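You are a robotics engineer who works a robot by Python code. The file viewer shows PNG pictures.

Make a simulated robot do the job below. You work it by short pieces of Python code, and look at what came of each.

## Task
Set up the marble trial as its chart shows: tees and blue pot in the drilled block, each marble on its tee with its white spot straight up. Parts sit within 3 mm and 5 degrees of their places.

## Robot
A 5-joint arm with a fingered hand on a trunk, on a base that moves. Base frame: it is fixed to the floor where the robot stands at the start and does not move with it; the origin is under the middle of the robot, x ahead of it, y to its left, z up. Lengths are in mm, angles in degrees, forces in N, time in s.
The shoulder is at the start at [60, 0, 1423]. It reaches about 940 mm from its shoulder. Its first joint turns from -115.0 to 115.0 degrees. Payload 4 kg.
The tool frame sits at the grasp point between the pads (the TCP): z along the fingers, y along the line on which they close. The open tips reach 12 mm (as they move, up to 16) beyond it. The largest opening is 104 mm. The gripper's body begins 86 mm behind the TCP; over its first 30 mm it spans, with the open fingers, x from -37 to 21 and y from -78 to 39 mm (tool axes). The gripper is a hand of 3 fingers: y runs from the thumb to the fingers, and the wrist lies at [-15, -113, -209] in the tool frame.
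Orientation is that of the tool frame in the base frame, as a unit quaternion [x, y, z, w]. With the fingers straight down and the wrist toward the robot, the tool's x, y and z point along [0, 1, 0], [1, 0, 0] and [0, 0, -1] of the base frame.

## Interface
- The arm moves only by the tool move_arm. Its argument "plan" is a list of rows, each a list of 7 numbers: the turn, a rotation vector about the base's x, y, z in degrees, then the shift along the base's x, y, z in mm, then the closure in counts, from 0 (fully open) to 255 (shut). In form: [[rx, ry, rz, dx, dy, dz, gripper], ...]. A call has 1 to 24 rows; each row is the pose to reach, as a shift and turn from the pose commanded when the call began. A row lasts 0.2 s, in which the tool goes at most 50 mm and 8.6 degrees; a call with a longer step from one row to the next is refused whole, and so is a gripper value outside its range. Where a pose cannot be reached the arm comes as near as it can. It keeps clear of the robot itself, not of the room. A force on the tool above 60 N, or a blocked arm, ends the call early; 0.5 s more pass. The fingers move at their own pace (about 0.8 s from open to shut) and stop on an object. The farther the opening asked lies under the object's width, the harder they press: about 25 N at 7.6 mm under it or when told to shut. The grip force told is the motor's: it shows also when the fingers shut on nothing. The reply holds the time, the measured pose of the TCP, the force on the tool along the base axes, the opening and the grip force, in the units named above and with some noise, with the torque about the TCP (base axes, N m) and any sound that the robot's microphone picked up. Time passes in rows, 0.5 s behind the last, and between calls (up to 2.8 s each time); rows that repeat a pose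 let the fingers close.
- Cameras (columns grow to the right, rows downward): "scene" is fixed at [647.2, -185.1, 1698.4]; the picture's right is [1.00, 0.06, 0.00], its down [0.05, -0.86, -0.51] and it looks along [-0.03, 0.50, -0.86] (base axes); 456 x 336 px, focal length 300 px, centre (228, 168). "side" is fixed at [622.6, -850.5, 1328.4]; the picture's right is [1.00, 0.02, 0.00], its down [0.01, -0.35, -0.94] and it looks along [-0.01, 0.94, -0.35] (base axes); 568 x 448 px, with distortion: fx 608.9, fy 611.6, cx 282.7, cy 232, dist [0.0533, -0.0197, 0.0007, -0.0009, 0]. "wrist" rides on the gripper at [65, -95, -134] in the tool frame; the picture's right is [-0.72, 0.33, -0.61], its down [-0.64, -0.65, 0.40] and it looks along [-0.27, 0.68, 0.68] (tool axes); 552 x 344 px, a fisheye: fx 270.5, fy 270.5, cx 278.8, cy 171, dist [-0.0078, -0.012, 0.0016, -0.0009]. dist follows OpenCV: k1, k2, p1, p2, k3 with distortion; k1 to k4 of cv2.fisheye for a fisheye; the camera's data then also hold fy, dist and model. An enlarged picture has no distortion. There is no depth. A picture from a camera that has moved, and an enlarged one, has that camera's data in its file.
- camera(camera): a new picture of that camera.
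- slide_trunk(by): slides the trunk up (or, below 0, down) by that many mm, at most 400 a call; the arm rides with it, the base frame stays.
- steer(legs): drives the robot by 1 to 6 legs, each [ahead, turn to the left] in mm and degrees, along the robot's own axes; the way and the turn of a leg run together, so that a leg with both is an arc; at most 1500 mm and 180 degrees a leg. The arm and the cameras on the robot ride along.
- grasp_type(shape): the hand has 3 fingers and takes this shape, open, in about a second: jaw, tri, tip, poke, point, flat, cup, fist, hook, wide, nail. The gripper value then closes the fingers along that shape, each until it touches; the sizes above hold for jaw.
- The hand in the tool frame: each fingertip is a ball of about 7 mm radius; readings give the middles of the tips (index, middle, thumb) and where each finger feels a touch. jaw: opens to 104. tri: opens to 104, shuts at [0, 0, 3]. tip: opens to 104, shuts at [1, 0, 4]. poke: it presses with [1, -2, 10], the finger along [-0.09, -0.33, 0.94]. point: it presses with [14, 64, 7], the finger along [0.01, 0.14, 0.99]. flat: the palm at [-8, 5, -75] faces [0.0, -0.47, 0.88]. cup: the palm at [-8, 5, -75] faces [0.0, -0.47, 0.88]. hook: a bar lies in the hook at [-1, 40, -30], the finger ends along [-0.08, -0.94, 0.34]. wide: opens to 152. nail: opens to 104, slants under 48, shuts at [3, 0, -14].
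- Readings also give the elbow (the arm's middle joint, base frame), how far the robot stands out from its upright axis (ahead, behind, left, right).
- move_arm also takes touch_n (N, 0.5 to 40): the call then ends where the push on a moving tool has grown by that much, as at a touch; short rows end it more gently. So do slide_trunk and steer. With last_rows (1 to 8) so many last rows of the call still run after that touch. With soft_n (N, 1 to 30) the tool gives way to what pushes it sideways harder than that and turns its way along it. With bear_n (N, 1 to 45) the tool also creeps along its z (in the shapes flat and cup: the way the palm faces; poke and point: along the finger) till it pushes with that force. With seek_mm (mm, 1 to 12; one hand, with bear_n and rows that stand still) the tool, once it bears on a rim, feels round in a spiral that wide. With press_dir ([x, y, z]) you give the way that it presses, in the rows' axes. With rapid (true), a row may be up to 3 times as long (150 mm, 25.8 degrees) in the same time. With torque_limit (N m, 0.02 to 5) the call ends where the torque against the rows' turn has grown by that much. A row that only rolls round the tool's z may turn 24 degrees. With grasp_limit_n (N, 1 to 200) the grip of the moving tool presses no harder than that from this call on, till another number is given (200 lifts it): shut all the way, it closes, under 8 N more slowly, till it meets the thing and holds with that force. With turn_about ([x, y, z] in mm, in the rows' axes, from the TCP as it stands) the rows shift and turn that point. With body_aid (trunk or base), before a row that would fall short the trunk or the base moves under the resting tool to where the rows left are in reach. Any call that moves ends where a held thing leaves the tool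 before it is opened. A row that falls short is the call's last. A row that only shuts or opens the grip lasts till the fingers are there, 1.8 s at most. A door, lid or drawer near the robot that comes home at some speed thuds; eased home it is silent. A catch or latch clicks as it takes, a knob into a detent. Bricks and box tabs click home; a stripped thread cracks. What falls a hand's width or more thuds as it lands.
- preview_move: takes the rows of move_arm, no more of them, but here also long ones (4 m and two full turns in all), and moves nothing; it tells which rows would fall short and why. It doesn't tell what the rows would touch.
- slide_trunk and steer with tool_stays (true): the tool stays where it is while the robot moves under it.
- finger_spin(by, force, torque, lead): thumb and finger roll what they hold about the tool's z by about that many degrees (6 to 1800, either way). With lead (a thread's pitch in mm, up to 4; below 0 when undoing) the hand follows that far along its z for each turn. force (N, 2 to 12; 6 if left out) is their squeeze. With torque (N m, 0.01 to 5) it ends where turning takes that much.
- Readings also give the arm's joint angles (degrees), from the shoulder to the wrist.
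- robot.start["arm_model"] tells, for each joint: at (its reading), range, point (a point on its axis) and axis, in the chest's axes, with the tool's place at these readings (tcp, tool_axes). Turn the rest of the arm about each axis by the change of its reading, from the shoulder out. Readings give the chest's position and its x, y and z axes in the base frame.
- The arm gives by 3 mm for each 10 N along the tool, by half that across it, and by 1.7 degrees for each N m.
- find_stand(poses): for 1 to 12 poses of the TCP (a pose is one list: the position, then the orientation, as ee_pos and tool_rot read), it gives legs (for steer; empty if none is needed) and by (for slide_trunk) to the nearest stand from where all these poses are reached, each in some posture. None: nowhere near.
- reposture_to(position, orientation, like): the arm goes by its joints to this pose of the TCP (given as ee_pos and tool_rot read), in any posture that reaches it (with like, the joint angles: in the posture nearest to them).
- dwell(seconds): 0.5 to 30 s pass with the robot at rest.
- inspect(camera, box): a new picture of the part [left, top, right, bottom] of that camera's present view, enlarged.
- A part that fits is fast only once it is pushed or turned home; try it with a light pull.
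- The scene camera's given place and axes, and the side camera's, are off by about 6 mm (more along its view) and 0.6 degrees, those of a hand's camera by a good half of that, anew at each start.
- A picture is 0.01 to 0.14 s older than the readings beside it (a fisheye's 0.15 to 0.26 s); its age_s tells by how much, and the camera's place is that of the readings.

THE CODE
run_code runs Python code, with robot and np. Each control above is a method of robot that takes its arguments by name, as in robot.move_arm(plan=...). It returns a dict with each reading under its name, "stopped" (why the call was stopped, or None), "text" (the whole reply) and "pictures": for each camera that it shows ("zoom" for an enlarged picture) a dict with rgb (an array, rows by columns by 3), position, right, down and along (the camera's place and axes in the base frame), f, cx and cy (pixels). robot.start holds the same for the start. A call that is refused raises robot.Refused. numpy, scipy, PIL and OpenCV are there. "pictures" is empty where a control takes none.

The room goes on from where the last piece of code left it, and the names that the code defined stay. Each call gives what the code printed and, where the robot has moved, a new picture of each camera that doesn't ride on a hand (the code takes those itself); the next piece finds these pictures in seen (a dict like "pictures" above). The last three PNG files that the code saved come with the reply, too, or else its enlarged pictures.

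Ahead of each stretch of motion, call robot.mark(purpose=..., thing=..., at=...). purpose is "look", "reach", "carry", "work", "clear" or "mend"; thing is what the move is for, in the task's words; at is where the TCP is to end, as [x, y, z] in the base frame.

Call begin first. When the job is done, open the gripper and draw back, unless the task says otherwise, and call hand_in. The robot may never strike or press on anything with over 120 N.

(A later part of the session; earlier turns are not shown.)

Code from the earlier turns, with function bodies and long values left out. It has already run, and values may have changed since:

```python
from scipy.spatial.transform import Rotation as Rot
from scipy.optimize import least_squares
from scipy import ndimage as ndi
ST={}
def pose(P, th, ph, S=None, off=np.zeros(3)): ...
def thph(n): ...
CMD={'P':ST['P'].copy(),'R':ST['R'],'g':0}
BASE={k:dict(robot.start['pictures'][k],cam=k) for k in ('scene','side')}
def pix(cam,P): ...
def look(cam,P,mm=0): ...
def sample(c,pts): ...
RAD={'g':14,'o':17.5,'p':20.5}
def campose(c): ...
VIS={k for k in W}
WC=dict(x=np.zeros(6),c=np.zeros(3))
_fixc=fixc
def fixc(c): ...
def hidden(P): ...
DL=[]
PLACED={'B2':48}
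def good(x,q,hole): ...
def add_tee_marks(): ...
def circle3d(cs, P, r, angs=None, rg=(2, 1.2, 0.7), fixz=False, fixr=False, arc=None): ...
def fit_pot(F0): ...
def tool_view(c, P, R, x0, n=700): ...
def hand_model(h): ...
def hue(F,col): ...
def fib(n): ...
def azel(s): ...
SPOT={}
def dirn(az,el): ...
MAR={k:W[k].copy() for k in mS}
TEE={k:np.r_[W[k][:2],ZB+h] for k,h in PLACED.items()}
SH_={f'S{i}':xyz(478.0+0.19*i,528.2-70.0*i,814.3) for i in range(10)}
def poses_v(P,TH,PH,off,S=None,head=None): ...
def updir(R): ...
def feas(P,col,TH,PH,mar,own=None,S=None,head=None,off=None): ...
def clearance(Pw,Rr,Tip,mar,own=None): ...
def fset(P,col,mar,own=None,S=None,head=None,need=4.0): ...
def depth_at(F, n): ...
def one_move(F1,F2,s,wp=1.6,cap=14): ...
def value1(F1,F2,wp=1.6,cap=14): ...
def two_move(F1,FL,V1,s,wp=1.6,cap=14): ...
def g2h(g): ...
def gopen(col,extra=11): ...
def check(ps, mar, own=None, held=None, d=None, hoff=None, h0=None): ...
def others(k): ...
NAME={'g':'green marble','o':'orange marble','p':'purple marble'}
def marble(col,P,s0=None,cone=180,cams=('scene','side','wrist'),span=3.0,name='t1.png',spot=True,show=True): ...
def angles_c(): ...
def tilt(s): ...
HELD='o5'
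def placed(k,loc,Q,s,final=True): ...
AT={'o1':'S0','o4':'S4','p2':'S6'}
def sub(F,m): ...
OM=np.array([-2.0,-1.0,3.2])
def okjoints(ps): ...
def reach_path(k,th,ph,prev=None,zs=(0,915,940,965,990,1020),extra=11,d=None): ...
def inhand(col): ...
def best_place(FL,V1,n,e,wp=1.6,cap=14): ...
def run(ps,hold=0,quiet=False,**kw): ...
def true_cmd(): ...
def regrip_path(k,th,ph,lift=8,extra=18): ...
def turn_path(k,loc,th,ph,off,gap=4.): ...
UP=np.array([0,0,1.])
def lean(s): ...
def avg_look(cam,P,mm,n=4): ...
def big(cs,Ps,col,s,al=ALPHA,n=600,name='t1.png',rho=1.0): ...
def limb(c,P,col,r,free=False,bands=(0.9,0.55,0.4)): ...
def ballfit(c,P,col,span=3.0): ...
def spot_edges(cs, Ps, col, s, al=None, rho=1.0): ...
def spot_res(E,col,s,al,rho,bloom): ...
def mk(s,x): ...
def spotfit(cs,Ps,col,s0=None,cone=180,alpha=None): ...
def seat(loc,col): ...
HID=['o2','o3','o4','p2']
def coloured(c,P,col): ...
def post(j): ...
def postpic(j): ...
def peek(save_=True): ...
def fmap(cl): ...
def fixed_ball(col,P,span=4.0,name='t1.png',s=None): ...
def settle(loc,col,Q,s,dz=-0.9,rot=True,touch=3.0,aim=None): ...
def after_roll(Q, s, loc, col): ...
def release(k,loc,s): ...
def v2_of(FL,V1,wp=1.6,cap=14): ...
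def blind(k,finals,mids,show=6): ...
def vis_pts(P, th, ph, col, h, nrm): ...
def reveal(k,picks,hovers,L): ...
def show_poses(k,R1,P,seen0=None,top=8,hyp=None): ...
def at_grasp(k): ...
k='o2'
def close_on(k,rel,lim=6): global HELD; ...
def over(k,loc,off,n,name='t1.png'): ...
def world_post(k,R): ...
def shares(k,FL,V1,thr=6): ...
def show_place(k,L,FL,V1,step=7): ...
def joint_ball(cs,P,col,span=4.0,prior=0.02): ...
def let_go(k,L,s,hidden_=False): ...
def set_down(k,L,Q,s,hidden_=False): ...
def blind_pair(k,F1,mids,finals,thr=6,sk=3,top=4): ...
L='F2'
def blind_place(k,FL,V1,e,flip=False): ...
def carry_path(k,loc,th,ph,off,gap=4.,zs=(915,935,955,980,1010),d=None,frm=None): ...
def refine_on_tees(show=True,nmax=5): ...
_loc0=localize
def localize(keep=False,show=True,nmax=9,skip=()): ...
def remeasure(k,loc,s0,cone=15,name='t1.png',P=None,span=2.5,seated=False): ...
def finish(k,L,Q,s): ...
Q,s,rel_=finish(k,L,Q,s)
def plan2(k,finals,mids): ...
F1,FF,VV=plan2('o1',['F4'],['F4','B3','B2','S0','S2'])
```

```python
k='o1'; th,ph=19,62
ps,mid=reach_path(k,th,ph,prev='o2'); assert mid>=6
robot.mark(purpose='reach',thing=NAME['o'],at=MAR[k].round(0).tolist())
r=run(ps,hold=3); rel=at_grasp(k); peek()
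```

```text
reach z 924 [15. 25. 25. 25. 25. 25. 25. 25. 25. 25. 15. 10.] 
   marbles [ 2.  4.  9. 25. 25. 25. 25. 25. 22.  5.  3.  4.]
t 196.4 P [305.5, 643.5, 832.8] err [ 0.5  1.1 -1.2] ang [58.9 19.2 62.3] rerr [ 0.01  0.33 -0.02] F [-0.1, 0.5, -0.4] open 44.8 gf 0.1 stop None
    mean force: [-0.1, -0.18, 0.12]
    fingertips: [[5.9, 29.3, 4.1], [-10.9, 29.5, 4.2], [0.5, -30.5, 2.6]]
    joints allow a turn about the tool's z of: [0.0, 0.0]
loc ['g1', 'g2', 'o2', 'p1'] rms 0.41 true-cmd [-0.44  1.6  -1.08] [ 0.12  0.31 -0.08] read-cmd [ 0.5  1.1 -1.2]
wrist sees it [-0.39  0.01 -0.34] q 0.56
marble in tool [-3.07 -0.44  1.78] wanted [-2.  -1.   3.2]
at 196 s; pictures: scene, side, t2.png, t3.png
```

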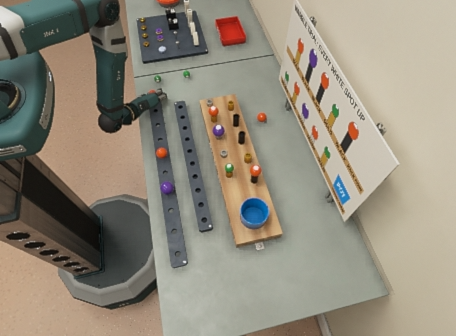

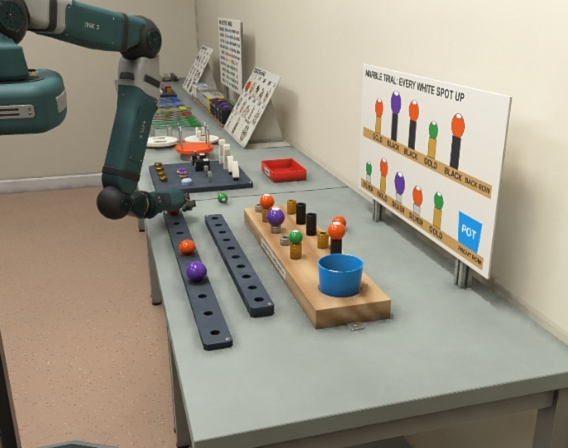

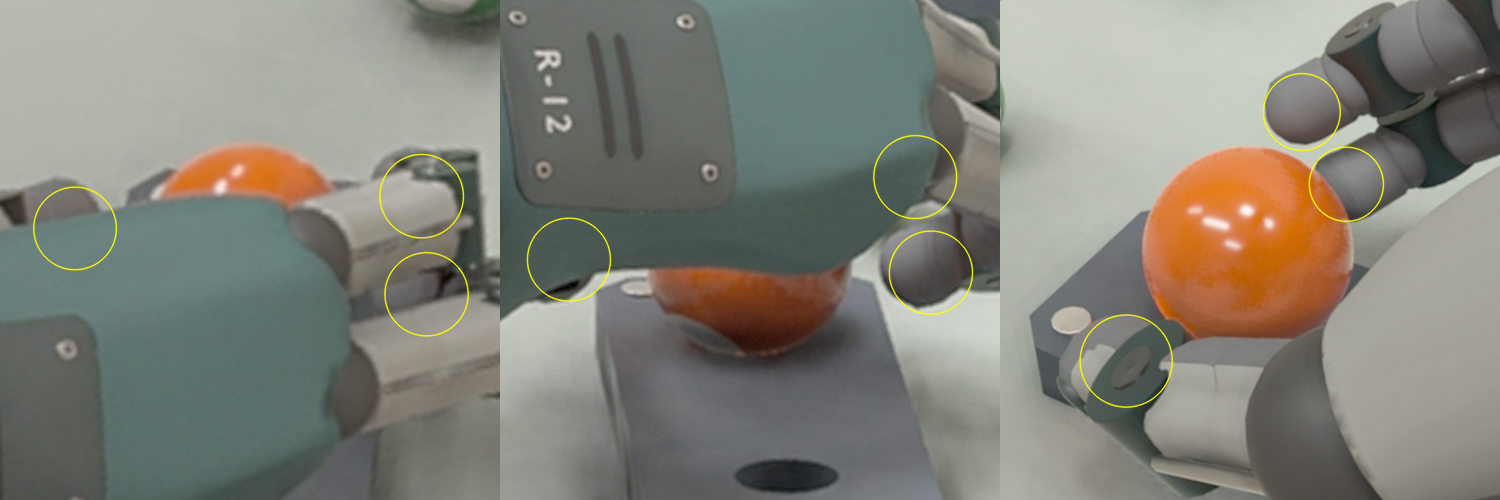

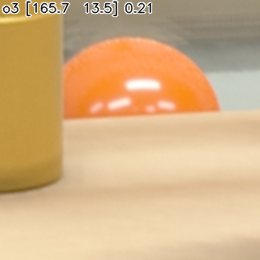

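```python
SH_['S0'][:2]=MAR[k][:2]; print(seat('S0','o')-MAR[k])
off,n=close_on(k,rel)
L='S0'; FL=FF[L]; V1=VV[L,'F4']
th2,ph2,s2=best_place(FL,V1,n,angles_c()); print(one_move(FL,FF['F4'],s2))
ps,mid=turn_path(k,L,th2,ph2,off,gap=4); assert mid>=4
robot.mark(purpose='work',thing=NAME['o'],at=seat(L,'o').round(0).tolist())
r=run(ps,hold=2)
Q,s=over(k,L,off,n)
```

```text
[0.         0.         0.02326158]
t 198.3 P [306.1, 640.7, 832.5] err [ 0.2 -0.3 -1.4] ang [58.6 19.2 62.1] rerr [-0.1   0.19 -0.11] F [0.3, 0.7, 0.1] open 32.1 gf 3.9 stop None
    mean force: [0.29, -0.11, 0.1]
    fingertips: [[5.5, 22.0, 3.5], [-10.9, 21.8, 4.1], [-0.8, -22.9, 3.4]]
    touch: [[4.3, 17.9, 3.4], [-9.0, 16.4, 4.1], [-0.6, -17.4, 2.7]]
    joints allow a turn about the tool's z of: [0.0, 0.0]
o at [304.49 643.88 829.5 ] q [('scene', 0.11), ('side', 0.06), ('wrist', 0.52)] miss [0.19, 0.82, 0.16] spot [-162.1  -34.5] {'score': 38, 'nin': 7, 'al': 24.4}
turned spot unseen
in tool [-1.7  -1.17  3.47]
place 58.0 -4.0 dep 9.2 v 13.1 spot [-76.6   1.5]
{'score': 13.2, 'pick': (16.0, 60.0), 'place': (27.8, -36.9), 'dep': (9.0, 13.2)}
turn (3, 0) [ 4.  7.  9. 10. 10. 10. 10. 10. 10. 10. 10. 10. 10.  9.  9.  7.]
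t 202.0 P [304.3, 644.8, 836.7] err [ 0.5 -0.6 -1.4] ang [62.3 58.2 -4. ] rerr [-0.2   0.13 -0.17] F [-0.6, 0.0, -0.7] open 29.6 gf 4.6 stop None
    mean force: [-0.12, 0.15, -0.66]
    fingertips: [[7.5, 21.6, 4.3], [-10.9, 21.8, 4.1], [-0.8, -22.9, 3.4]]
    touch: [[4.9, 16.6, 3.9], [-9.9, 16.5, 3.3], [-0.7, -17.0, 3.8]]
    joints allow a turn about the tool's z of: [0.0, 0.0]
    o1 on S0 off seat [-0.5  -0.95  3.23] info 4.7 [131, 131] miss [0.0, 0.0, 0.7] marks 1 
      tilt [ 14.3 -74.2] azel [-75.6   6.5] {'score': 845, 'nin': 137, 'al': 24.4, 'rim': [65, 73, 0], 'res': 0.06} {'scene': [14.0, -74.5], 'side': [14.4, -74.1]}
      expected [-76.8   1.6] apart 5.0 centre vs hand [-0.4 -0.2 -1.3]
at 202 s; pictures: scene, side, t1.png, t2.png
```

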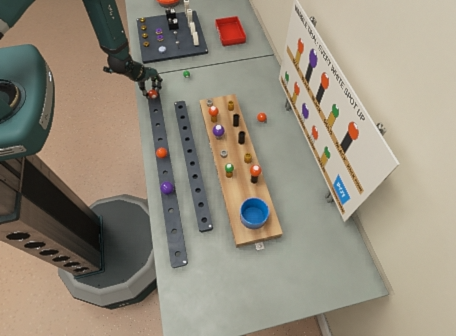

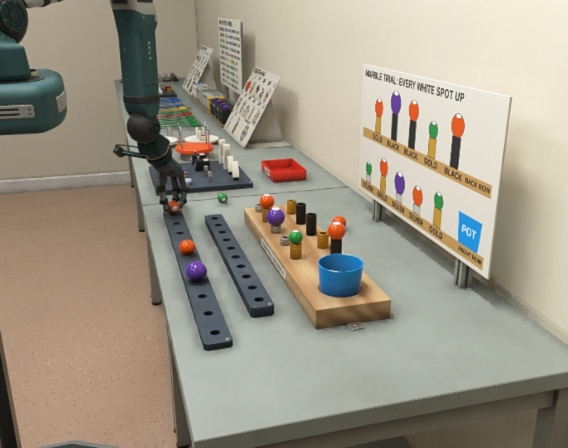

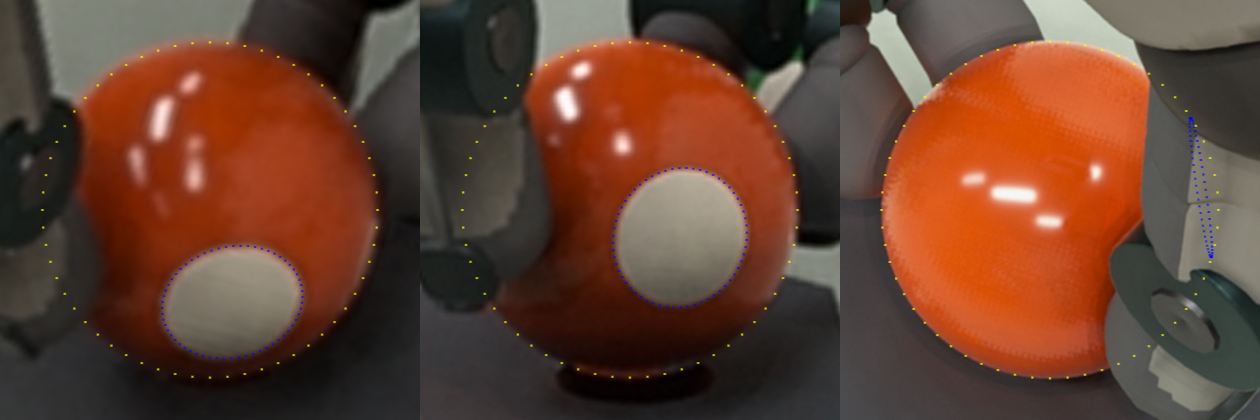

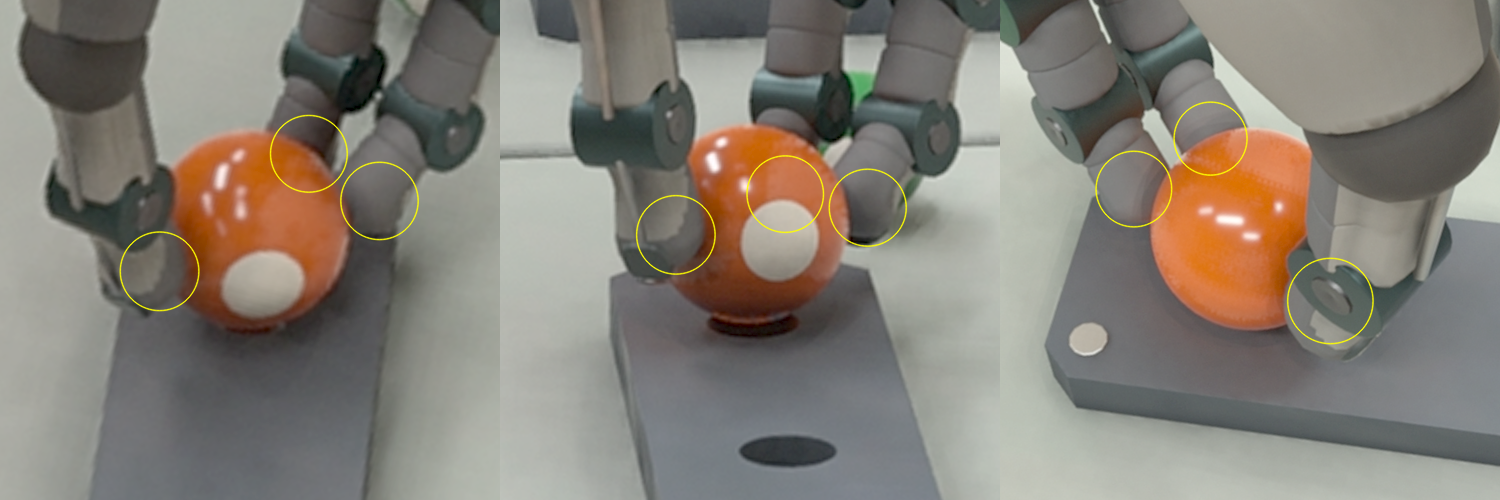

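```python
Q,s=set_down(k,L,Q,s); SPOT[k]=s.copy()
p=one_move(FL,FF['F4'],s); print(p); assert p['score']>8
ps,mid=regrip_path(k,*p['pick']); assert mid>=6
robot.mark(purpose='reach',thing=NAME['o'],at=MAR[k].round(0).tolist())
r=run(ps,hold=2); rel=at_grasp(k)
```

```text
to 58.0 -4.0 [5. 3.]
t 203.0 P [306.1, 645.5, 833.9] err [ 1.8 -0.8 -0.3] ang [62.3 58.2 -4. ] rerr [-0.2   0.13 -0.17] F [-0.1, 0.3, 1.9] open 29.8 gf 4.2 stop None
    mean force: [-0.42, -0.2, 0.74]
    fingertips: [[7.5, 21.6, 4.3], [-10.9, 21.8, 4.1], [-0.8, -22.9, 3.4]]
    touch: [[3.6, 17.7, 3.2], [-9.5, 17.6, 3.9], [-0.3, -17.1, 4.5]]
    joints allow a turn about the tool's z of: [0.0, 0.0]
    o1 on S0 off seat [ 0.73  1.15 -0.11] info 3.9 [123, 120] miss [0.0, 0.0, 0.5] marks 1 
      tilt [ 14.  -74.5] azel [-75.9   6.4] {'score': 796, 'nin': 125, 'al': 24.3, 'rim': [59, 69, 0], 'res': 0.08} {'scene': [13.7, -75.0], 'side': [14.2, -74.2]}
    o1 on S0 off seat [ 0.03  0.02 -0.18] info 4.1 [139, 122] miss [0.2, 0.0, 0.4] marks 1 
      tilt [ 14.  -74.3] azel [-75.9   6.9] {'score': 811, 'nin': 124, 'al': 24.5, 'rim': [56, 68, 0], 'res': 0.1} {'scene': [13.6, -74.5], 'side': [14.3, -74.2]}
{'score': 13.8, 'pick': (16.0, 56.0), 'place': (28.7, -34.8), 'dep': (9.0, 13.7)}
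regrip lift (8, 0) [ 9. 11. 15. 17. 17. 16. 16. 16. 15. 15. 13. 10.  9.  9.] 
   own [3. 6. 6. 6. 6. 6. 6. 6. 6. 5. 5. 4. 4. 4.]
t 207.5 P [304.3, 641.6, 833.7] err [-0.6 -0.4 -0.7] ang [58.8 16.  56.3] rerr [ 0.16  0.23 -0.18] F [0.4, -0.7, -0.1] open 46.0 gf 0.1 stop None
    mean force: [-0.06, 0.14, 0.15]
    fingertips: [[5.6, 30.0, 4.7], [-10.9, 30.2, 4.4], [0.1, -30.8, 3.4]]
    joints allow a turn about the tool's z of: [0.0, 0.0]
loc ['g1', 'g2', 'o2'] rms 0.12 true-cmd [-0.22  1.15 -0.26] [-0.16  0.2   0.06] read-cmd [-0.6 -0.4 -0.7]
wrist sees it [-0.21 -0.23 -0.45] q 0.52
marble in tool [-3.82 -0.93  3.1 ] wanted [-2.  -1.   3.2]
at 208 s; pictures: scene, side, t1.png, t2.png
```

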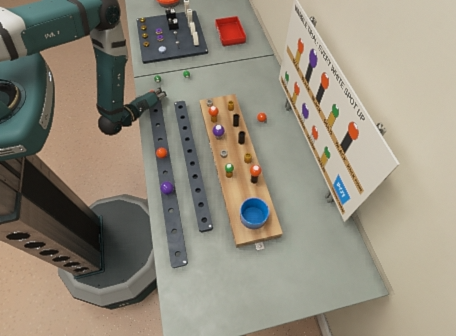

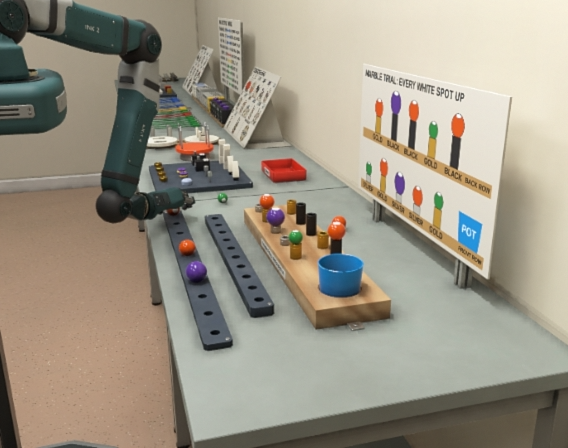

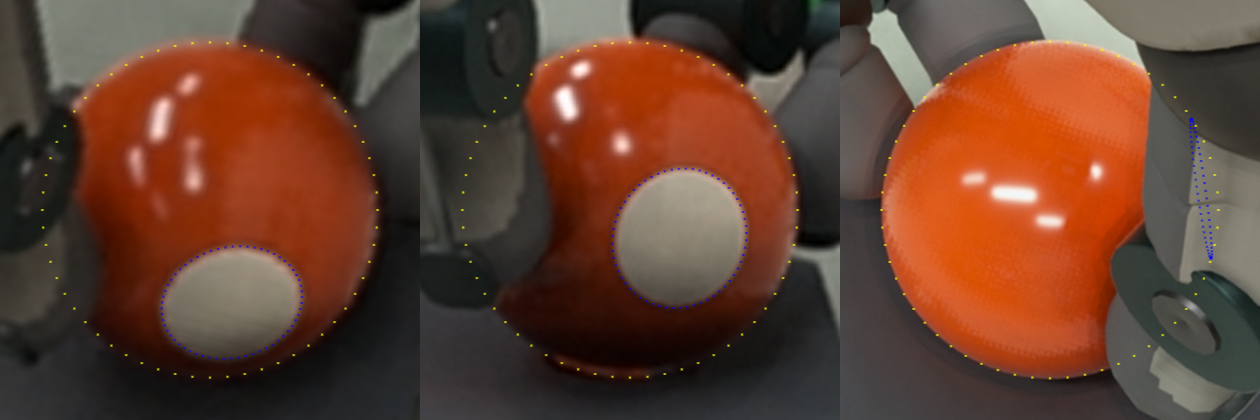

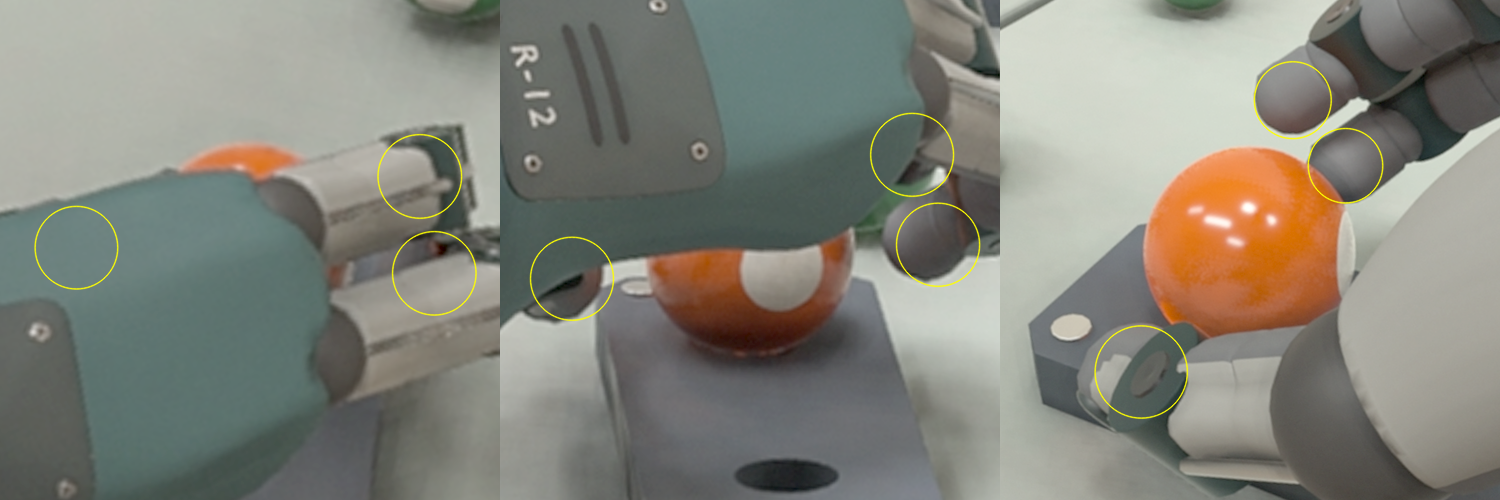

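```python
OM=np.array([-2.5,-1.3,3.3])
off,n=close_on(k,rel); AT.pop(k)
L='F4'; th2,ph2=thph(n); dep=depth_at(FF[L],n[None])[0][0]; print(th2,ph2,dep); assert dep>5
ps,cl=carry_path(k,L,th2,ph2,off); assert cl[1:].min()>=3
robot.mark(purpose='carry',thing=NAME['o'],at=seat(L,'o').round(0).tolist())
r=run(ps,hold=3)
Q,s=over(k,L,off,n)
```

```text
t 208.9 P [304.4, 642.0, 833.5] err [-0.5 -0.  -0.9] ang [59.  15.9 56.3] rerr [0.21 0.23 0.01] F [-0.1, 0.1, 0.2] open 30.9 gf 4.0 stop None
    mean force: [0.22, 0.53, 0.18]
    fingertips: [[6.2, 20.5, 4.0], [-11.5, 23.7, 4.3], [0.3, -22.3, 2.6]]
    touch: [[3.6, 15.8, 4.5], [-8.4, 17.5, 3.7], [-1.2, -17.7, 2.5]]
    joints allow a turn about the tool's z of: [0.0, 0.0]
o at [303.99 643.01 830.4 ] q [('scene', 0.01), ('side', 0.15), ('wrist', 0.31)] miss [0.66, 0.19, 0.18] spot [-74.1   6.3] {'score': 437, 'nin': 64, 'al': 25.2, 'rim': [0, 26, 32], 'res': 0.17}
turned 1.9
in tool [-2.95 -1.26  3.04]
26.901726732923915 -34.58786149632025 12.596439586245891
carry z 915 [ 6. 23. 25. 25. 25. 25. 25. 25. 25. 25. 25. 16. 15. 17. 14.  7.]
t 212.8 P [597.8, 376.6, 878.0] err [-0.1 -0.6 -0.3] ang [ 15.8  27.  -34.4] rerr [ 0.17  0.15 -0.24] F [-0.2, 0.2, -0.4] open 28.4 gf 4.3 stop None
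    mean force: [-0.08, 0.05, -0.31]
    fingertips: [[6.2, 20.5, 4.0], [-11.1, 21.5, 4.7], [1.7, -22.5, 2.8]]
    touch: [[4.3, 16.0, 4.2], [-9.4, 16.9, 4.1], [-1.2, -18.0, 4.2]]
    joints allow a turn about the tool's z of: [0.0, 0.0]
    o1 on F4 off seat [ 0.96 -0.63  4.63] info 41.2 [162, 111, 93] miss [0.0, 0.3, 0.2] marks 13 
      tilt [-1.4  0.3] azel [166.4  88.5] {'score': 779, 'nin': 119, 'al': 24.9, 'rim': [85, 50, 34], 'res': 0.11} {'scene': [-1.7, 0.8], 'side': [-1.1, -0.8], 'wrist': [-1.1, -0.4]}
      expected [-88.8  89.8] apart 1.5 centre vs hand [ 0.7 -0.7 -1.1]
at 213 s; pictures: scene, side, t1.png, t2.png
```

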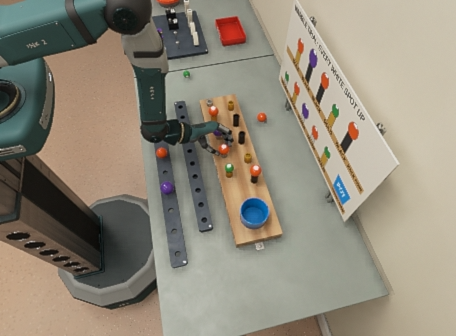

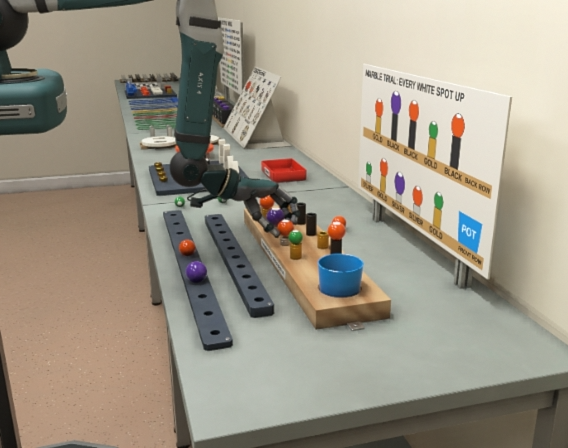

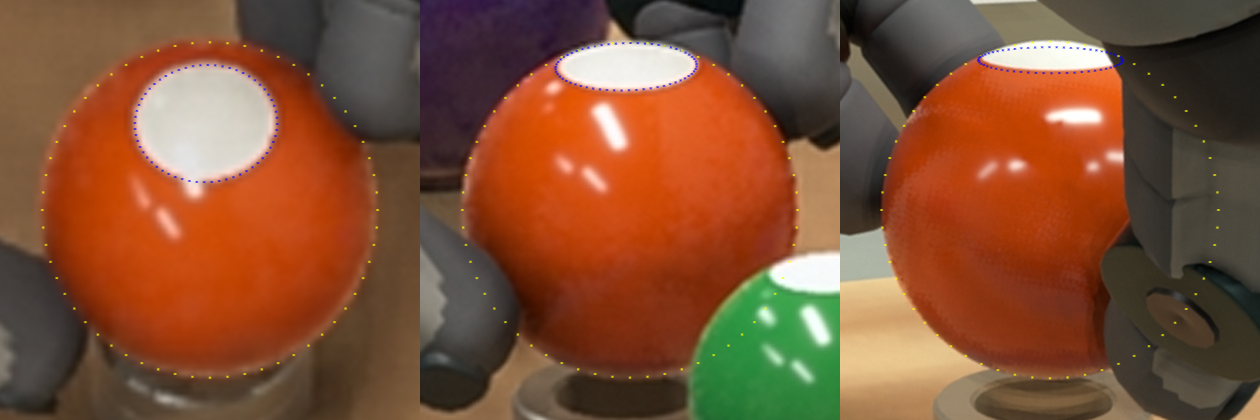

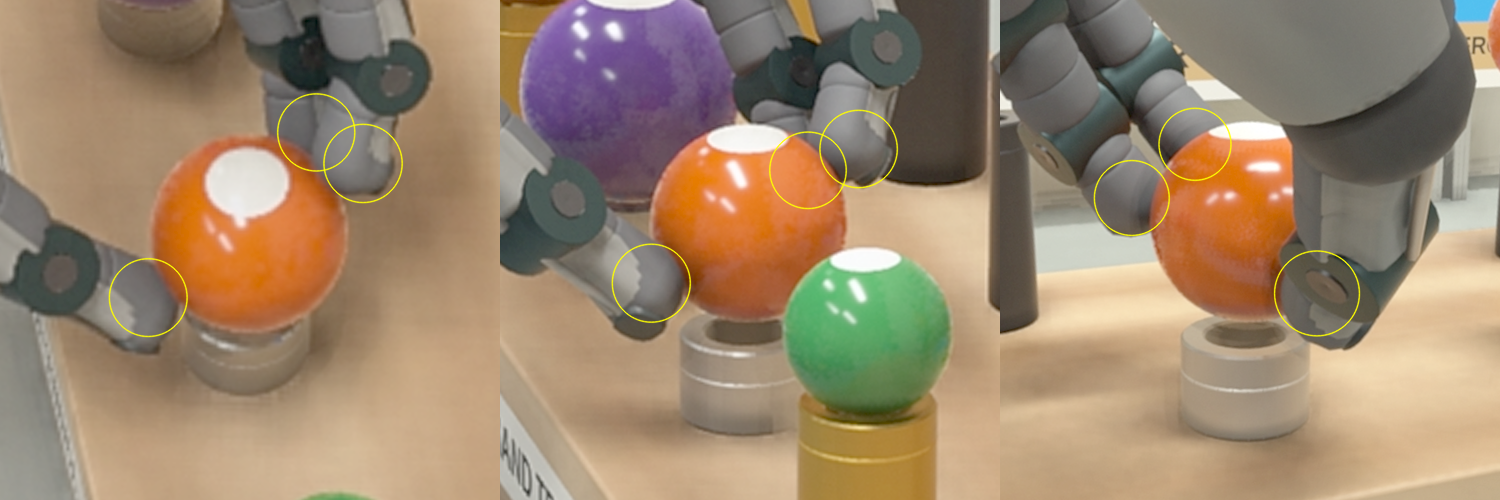

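```python
Q,s,rel_=finish(k,L,Q,s)
```

```text
to 28.3 -34.2 [5. 2.]
t 213.8 P [598.3, 378.2, 871.8] err [ 1.2  0.4 -1.1] ang [ 15.9  28.1 -34.1] rerr [ 0.12 -0.18 -0.15] F [-1.3, -0.5, 1.4] open 28.4 gf 4.0 stop None
    mean force: [0.1, -0.6, 1.19]
    fingertips: [[6.2, 20.5, 4.0], [-11.1, 21.5, 4.7], [-0.1, -22.5, 2.7]]
    touch: [[4.1, 15.8, 4.0], [-9.1, 17.3, 4.0], [-0.9, -18.4, 3.1]]
    joints allow a turn about the tool's z of: [0.0, 0.0]
    o1 on F4 off seat [ 0.4   0.35 -0.03] info 38.4 [135, 101, 91] miss [0.1, 0.0, 0.2] marks 13 
      tilt [-0.7  0.5] azel [147.9  89.1] {'score': 801, 'nin': 125, 'al': 24.9, 'rim': [85, 50, 34], 'res': 0.1} {'scene': [-0.9, 0.8], 'side': [-0.6, -0.0], 'wrist': [-0.3, -0.1]}
after roll [-2.4 -0.3]
at 214 s; pictures: scene, side, t1.png
```

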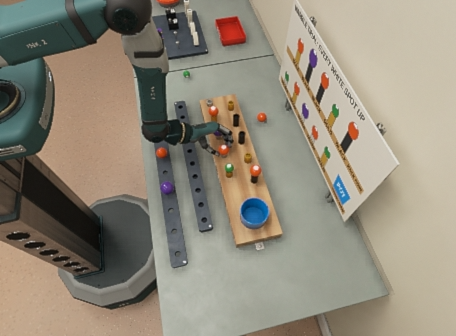

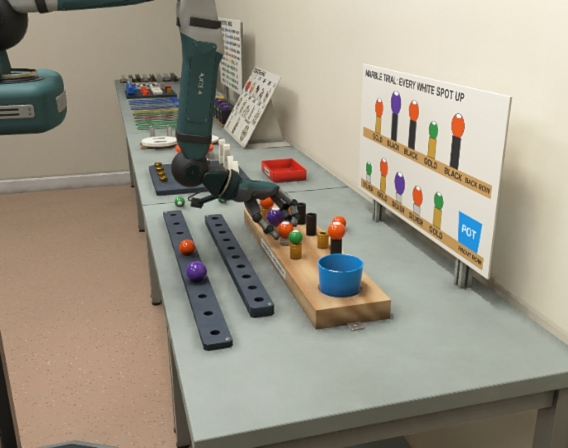

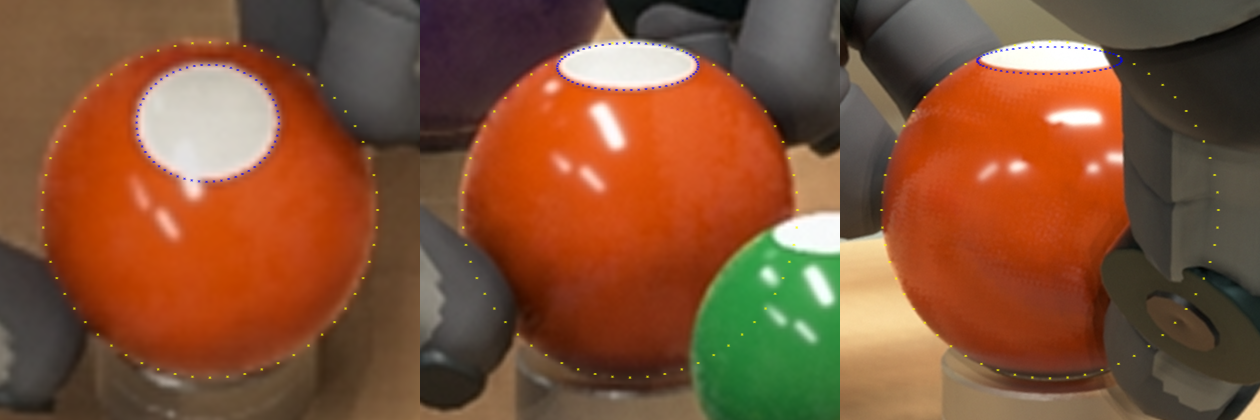

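```python
Q,s=release(k,L,s); print('LEAN',lean(s))
placed('o1','F4',Q,s)
FG={t:fset(seat(t,'g'),'g',MAR,own=t) for t in('B4','F1')}
for j in('g1','g2'):
    for gone in (0,1):
        mar=others(j)
        if gone: mar.pop('g2' if j=='g1' else 'g1')
        F1=fset(MAR[j],'g',mar)
        for t_ in FG: print(j,'other gone' if gone else '',t_,one_move(F1,FG[t_],SPOT[j]))
```

```text
o1 on F4 off seat [-0.02  0.22  0.04] info 48.1 [147, 117, 108] miss [0.4, 0.0, 0.0] marks 13 
      tilt [-0.2  0.6] azel [112.   89.4] {'score': 826, 'nin': 126, 'al': 25.0, 'rim': [86, 49, 38], 'res': 0.12} {'scene': [-0.4, 1.0], 'side': [0.0, -1.0], 'wrist': [0.0, -0.2]}
LEAN 0.5952564848756359
g1  B4 {'score': 4.4, 'pick': (16.0, 72.0), 'place': (51.9, -39.6), 'dep': (3.0, 7.6)}
g1  F1 {'score': 4.4, 'pick': (16.0, 72.0), 'place': (51.9, -39.6), 'dep': (3.0, 7.6)}
g1 other gone B4 {'score': 4.4, 'pick': (16.0, 72.0), 'place': (51.9, -39.6), 'dep': (3.0, 7.6)}
g1 other gone F1 {'score': 4.4, 'pick': (16.0, 72.0), 'place': (51.9, -39.6), 'dep': (3.0, 7.6)}
g2  B4 {'score': 8.9, 'pick': (16.0, 60.0), 'place': (31.0, -53.7), 'dep': (6.0, 9.1)}
g2  F1 {'score': 8.9, 'pick': (16.0, 60.0), 'place': (31.0, -53.7), 'dep': (6.0, 9.1)}
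g2 other gone B4 {'score': 8.9, 'pick': (16.0, 60.0), 'place': (31.0, -53.7), 'dep': (6.0, 9.1)}
g2 other gone F1 {'score': 8.9, 'pick': (16.0, 60.0), 'place': (31.0, -53.7), 'dep': (6.0, 9.1)}
at 215 s; pictures: scene, side, t2.png
```

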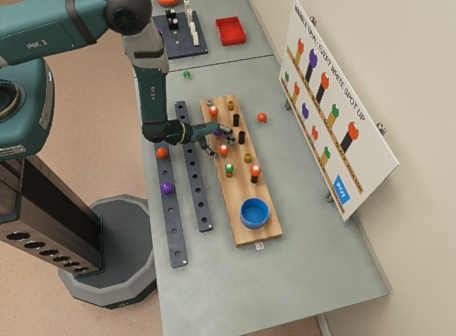

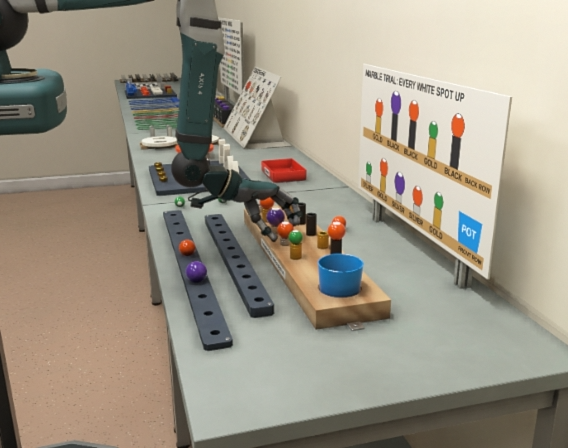

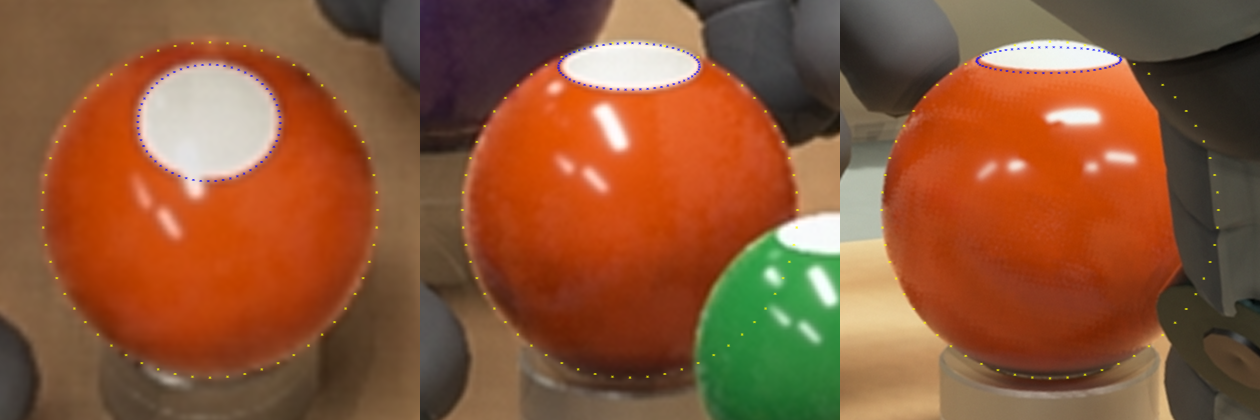

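```python
k='g2'; th,ph=19,60
F1=fset(MAR[k],'g',others(k)); n=pose(MAR[k],th,ph,off=OM)[1].inv().apply(SPOT[k]); print(thph(n),depth_at(FG['B4'],n[None])[0],feas(MAR[k],'g',np.array([th*1.]),np.array([ph*1.]),others(k))[0])
DAVG=np.array([0.0,0.8,-0.9])
ps,mid=reach_path(k,th,ph,prev='o1'); assert mid>=6
robot.mark(purpose='reach',thing=NAME['g'],at=MAR[k].round(0).tolist())
r=run(ps,hold=3); rel=at_grasp(k)
```

```text
(29.74178432433124, -55.281566742383035) [8.97774602] [7.2531805]
reach z 915 [16. 24. 14. 17. 11. 12. 19. 25. 25. 25. 25. 25. 25. 25. 14.  8.] 
   marbles [ 3.  9. 24. 25. 25. 25. 25. 25. 25. 25. 25. 25. 25.  6.  4.  3.]
t 219.1 P [420.4, 776.9, 820.8] err [ 1.6 -0.4 -1.1] ang [56.2 19.1 60.1] rerr [-0.03  0.17 -0.16] F [1.3, 1.0, -0.7] open 38.4 gf 0.1 stop None
    mean force: [0.07, -0.23, -0.2]
    fingertips: [[6.6, 26.5, 4.3], [-10.4, 26.3, 4.2], [-0.1, -27.3, 3.4]]
    joints allow a turn about the tool's z of: [0.0, 0.0]
loc [] rms 0.00 true-cmd [ 1.84 -0.16 -1.05] [-0.02  0.18 -0.14] read-cmd [ 1.6 -0.4 -1.1]
   tees ['B1'] edges 32 of 32 shift [-0.12  0.48 -0.17  0.01  0.02  0.03] d [ 1.63  0.4  -1.24]
wrist sees it [ 1.19 -1.22  0.03] q 0.52
marble in tool [-2.51 -1.81  2.45] wanted [-2.5 -1.3  3.3]
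at 219 s; pictures: scene, side, t2.png
```

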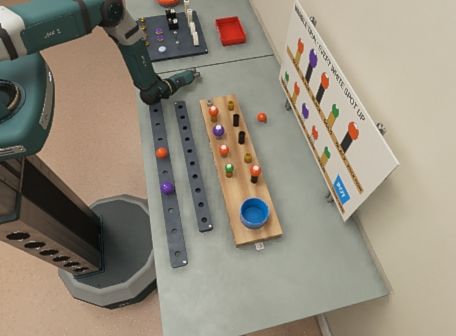

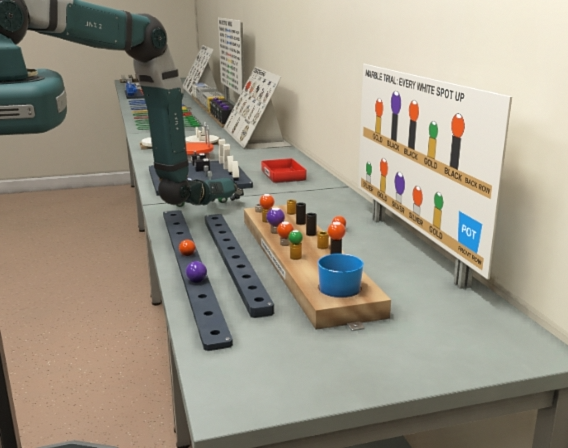

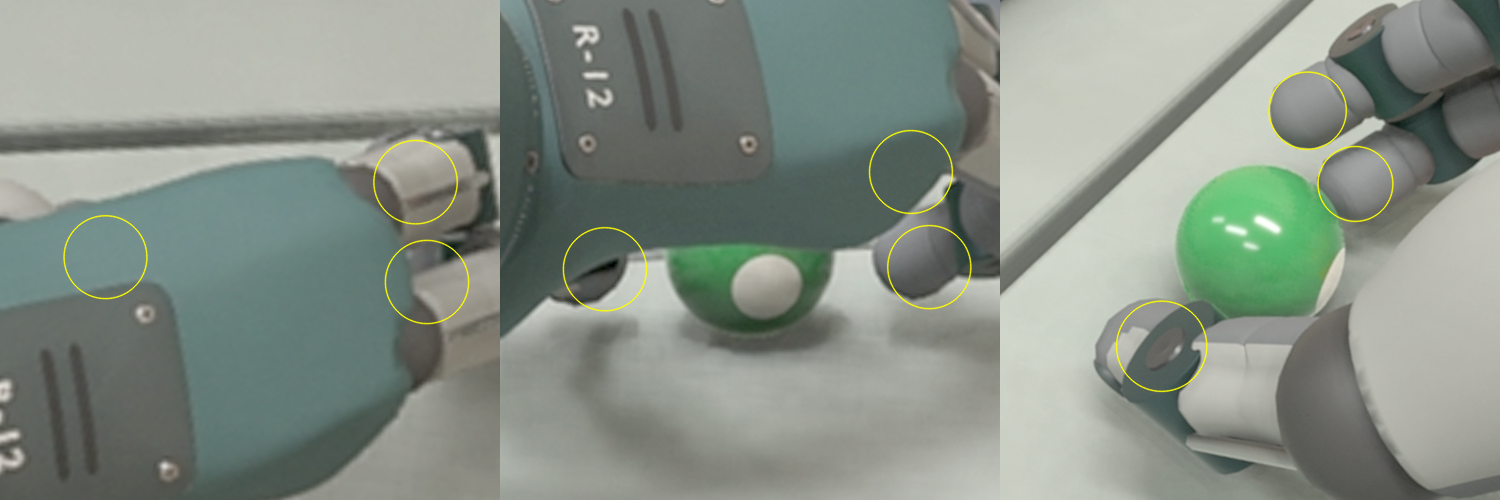

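```python
print(k, rel)
robot.mark(purpose="reach", thing=NAME['g'], at=[float(x) for x in MAR[k]] if np.ndim(MAR[k])==1 else None)
off,n=close_on(k,rel)
print(off,n)
L='B4'
if n is not None:
    th2,ph2=thph(n); print(th2,ph2, depth_at(FG['B4'],n[None]))
    ps,cl=carry_path(k,L,th2,ph2,off)
    print(len(ps), np.round(cl,1))
```

```text
g2 [-2.5149438  -1.81307205  2.44753191]
t 220.6 P [420.4, 776.9, 820.9] err [ 1.6 -0.4 -1. ] ang [56.2 19.1 60.1] rerr [-0.03  0.17 -0.16] F [-0.6, 0.4, 1.3] open 20.6 gf 5.6 stop None
    mean force: [0.02, 0.06, 0.27]
    fingertips: [[6.2, 17.0, 3.9], [-10.8, 19.5, 4.2], [-0.3, -18.9, 2.9]]
    touch: [[2.9, 13.3, 5.1], [-9.4, 14.1, 4.4], [-1.2, -14.4, 4.8]]
    joints allow a turn about the tool's z of: [0.0, 0.0]
g at [418.29 777.55 817.45] q [('scene', 0.0), ('side', 0.1), ('wrist', 0.48)] miss [0.76, 0.04, 0.02] spot [-86.8 -11.7] {'score': 524, 'nin': 78, 'al': 25.1, 'rim': [0, 50, 20], 'res': 0.07}
turned 1.0
in tool [-3.23 -1.51  3.09]
[-3.22710215 -1.51405565  3.08602614] [-0.72365956  0.10724441 -0.68177378]
28.68148409160168 -55.58130825886458 (array([9.10358407]), array([28.68148409]), array([-55.58130826]))
carry z 935 [ 9. 25. 25. 25. 25. 25. 25. 25. 25. 25.  9.  9. 24. 23. 25. 25. 25. 14.  6.]
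19 [ 9. 25. 25. 25. 25. 25. 25. 25. 25. 25.  9.  9. 24. 23. 25. 25. 25. 14.  6.]
at 221 s; pictures: scene, side, t1.png
```

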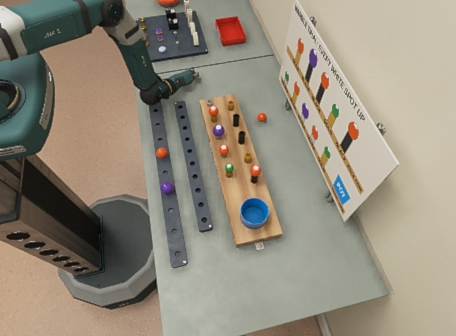

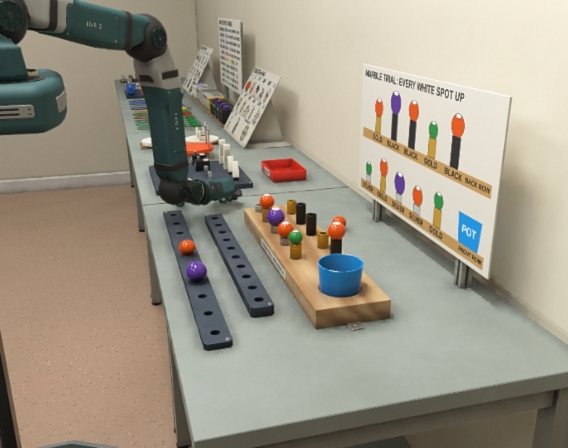

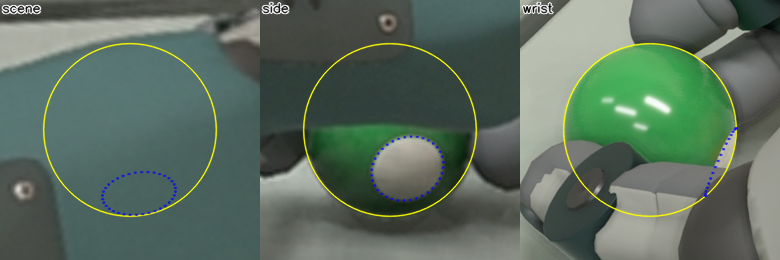

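```python
DAVG=np.array([0.8,0,-0.8])
robot.mark(purpose="carry", thing=NAME['g'], at=[float(x) for x in seat(L,'g')])
run(ps,hold=3)
Q,s=over(k,L,off,n)
```

```text
t 225.1 P [679.3, 359.7, 887.7] err [ 0.7 -0.2 -1.5] ang [ 13.3  28.7 -55.3] rerr [ 0.18  0.11 -0.2 ] F [-0.7, -0.1, -0.6] open 21.0 gf 5.8 stop None
    mean force: [-0.17, 0.14, -0.26]
    fingertips: [[6.4, 16.1, 3.9], [-10.8, 19.5, 4.2], [0.2, -20.0, 3.8]]
    touch: [[3.0, 12.3, 4.8], [-9.6, 13.9, 3.4], [-0.7, -14.2, 5.1]]
    joints allow a turn about the tool's z of: [0.0, 0.0]
    g2 on B4 off seat [ 1.91 -0.9   5.41] info 35.1 [137, 72, 81] miss [0.4, 0.1, 0.0] marks 13 
      tilt [-1.3  3. ] azel [113.9  86.7] {'score': 723, 'nin': 85, 'al': 25.9, 'rim': [86, 47, 21], 'res': 0.17} {'scene': [-1.4, 3.4], 'side': [-1.8, -0.0]}
      expected [-105.4   89.7] apart 3.5 centre vs hand [ 0.5 -0.2  0.2]
at 225 s; pictures: scene, side, t1.png, t2.png
```

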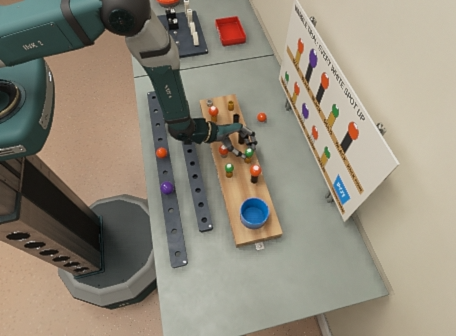

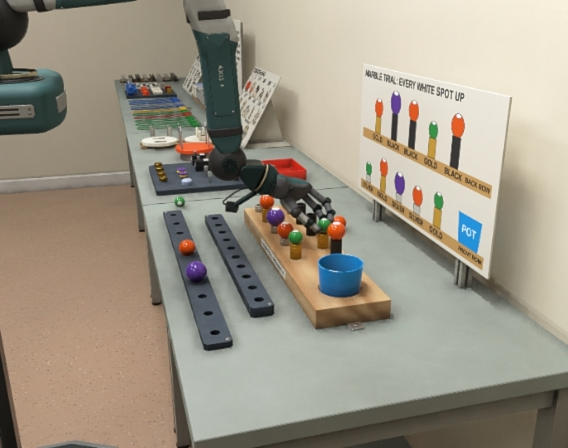

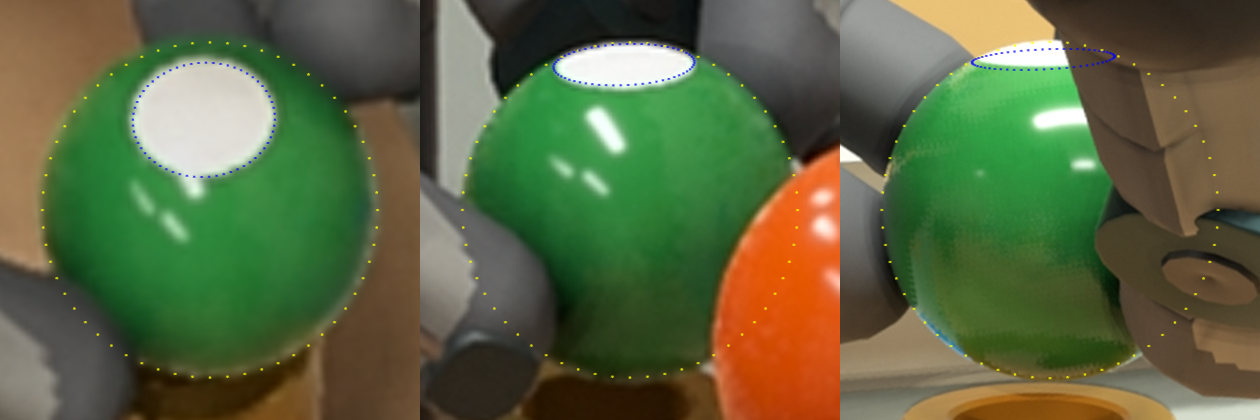

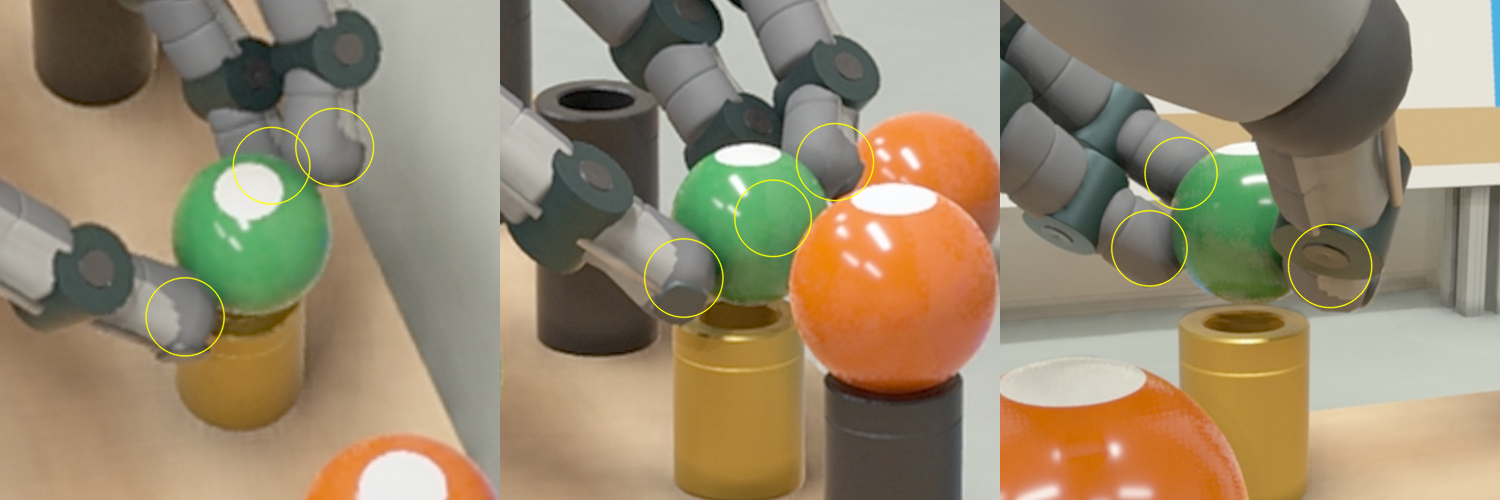

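```python
Q,s,rel_=finish(k,L,Q,s)
print(rel_, lean(s))
```

```text
to 30.1 -52.2 [5. 5. 1.]
t 226.3 P [678.0, 360.2, 882.5] err [ 1.2 -0.7 -0.8] ang [ 13.4  30.  -52. ] rerr [ 0.2  -0.12 -0.07] F [-0.6, -0.2, 1.9] open 21.0 gf 5.9 stop None
    mean force: [-0.26, -0.47, 0.95]
    fingertips: [[6.4, 16.1, 3.9], [-10.8, 19.5, 4.2], [0.2, -20.0, 3.8]]
    touch: [[2.6, 11.8, 4.9], [-8.4, 13.6, 3.8], [-2.5, -14.1, 3.0]]
    joints allow a turn about the tool's z of: [0.0, 0.0]
    g2 on B4 off seat [ 0.13 -0.45  0.53] info 17.1 [141, 86, 58] miss [0.1, 0.0, 1.0] marks 13 
      tilt [0.1 0.7] azel [82.3 89.3] {'score': 770, 'nin': 97, 'al': 25.8, 'rim': [86, 49, 23], 'res': 0.15} {'scene': [0.2, 1.1], 'side': [-0.8, -1.9]}
after roll [0.1 2.8]
False 0.704735259010343
at 226 s; pictures: scene, side, t1.png
```

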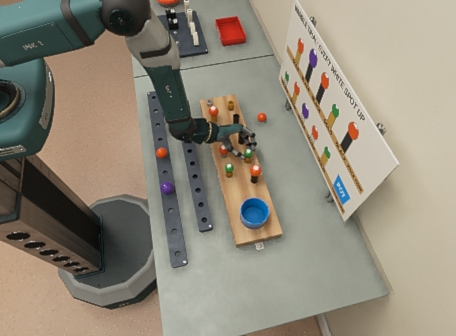

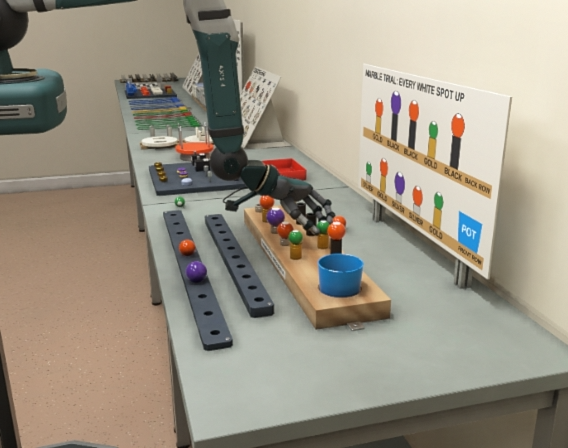

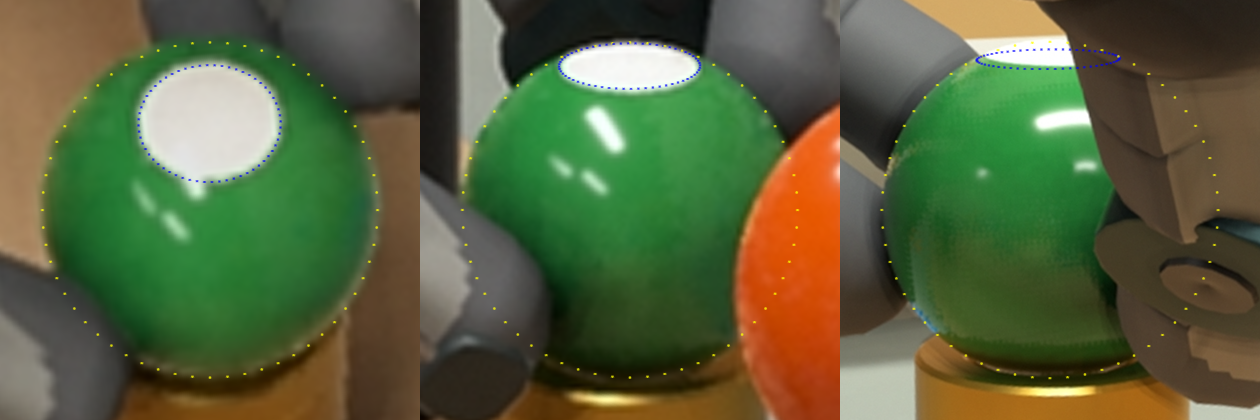

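```python
Q,s=release(k,L,s)
print(lean(s))
```

```text
g2 on B4 off seat [-0.23  0.08  0.12] info 37.4 [154, 111, 86] miss [0.4, 0.1, 0.1] marks 13 
      tilt [0.6 0.1] azel [ 5.8 89.4] {'score': 799, 'nin': 114, 'al': 25.8, 'rim': [86, 47, 36], 'res': 0.15} {'scene': [0.9, 1.0], 'side': [0.1, -1.5], 'wrist': [0.1, -1.3]}
0.6227050090405107
at 228 s; pictures: scene, side, t2.png
```

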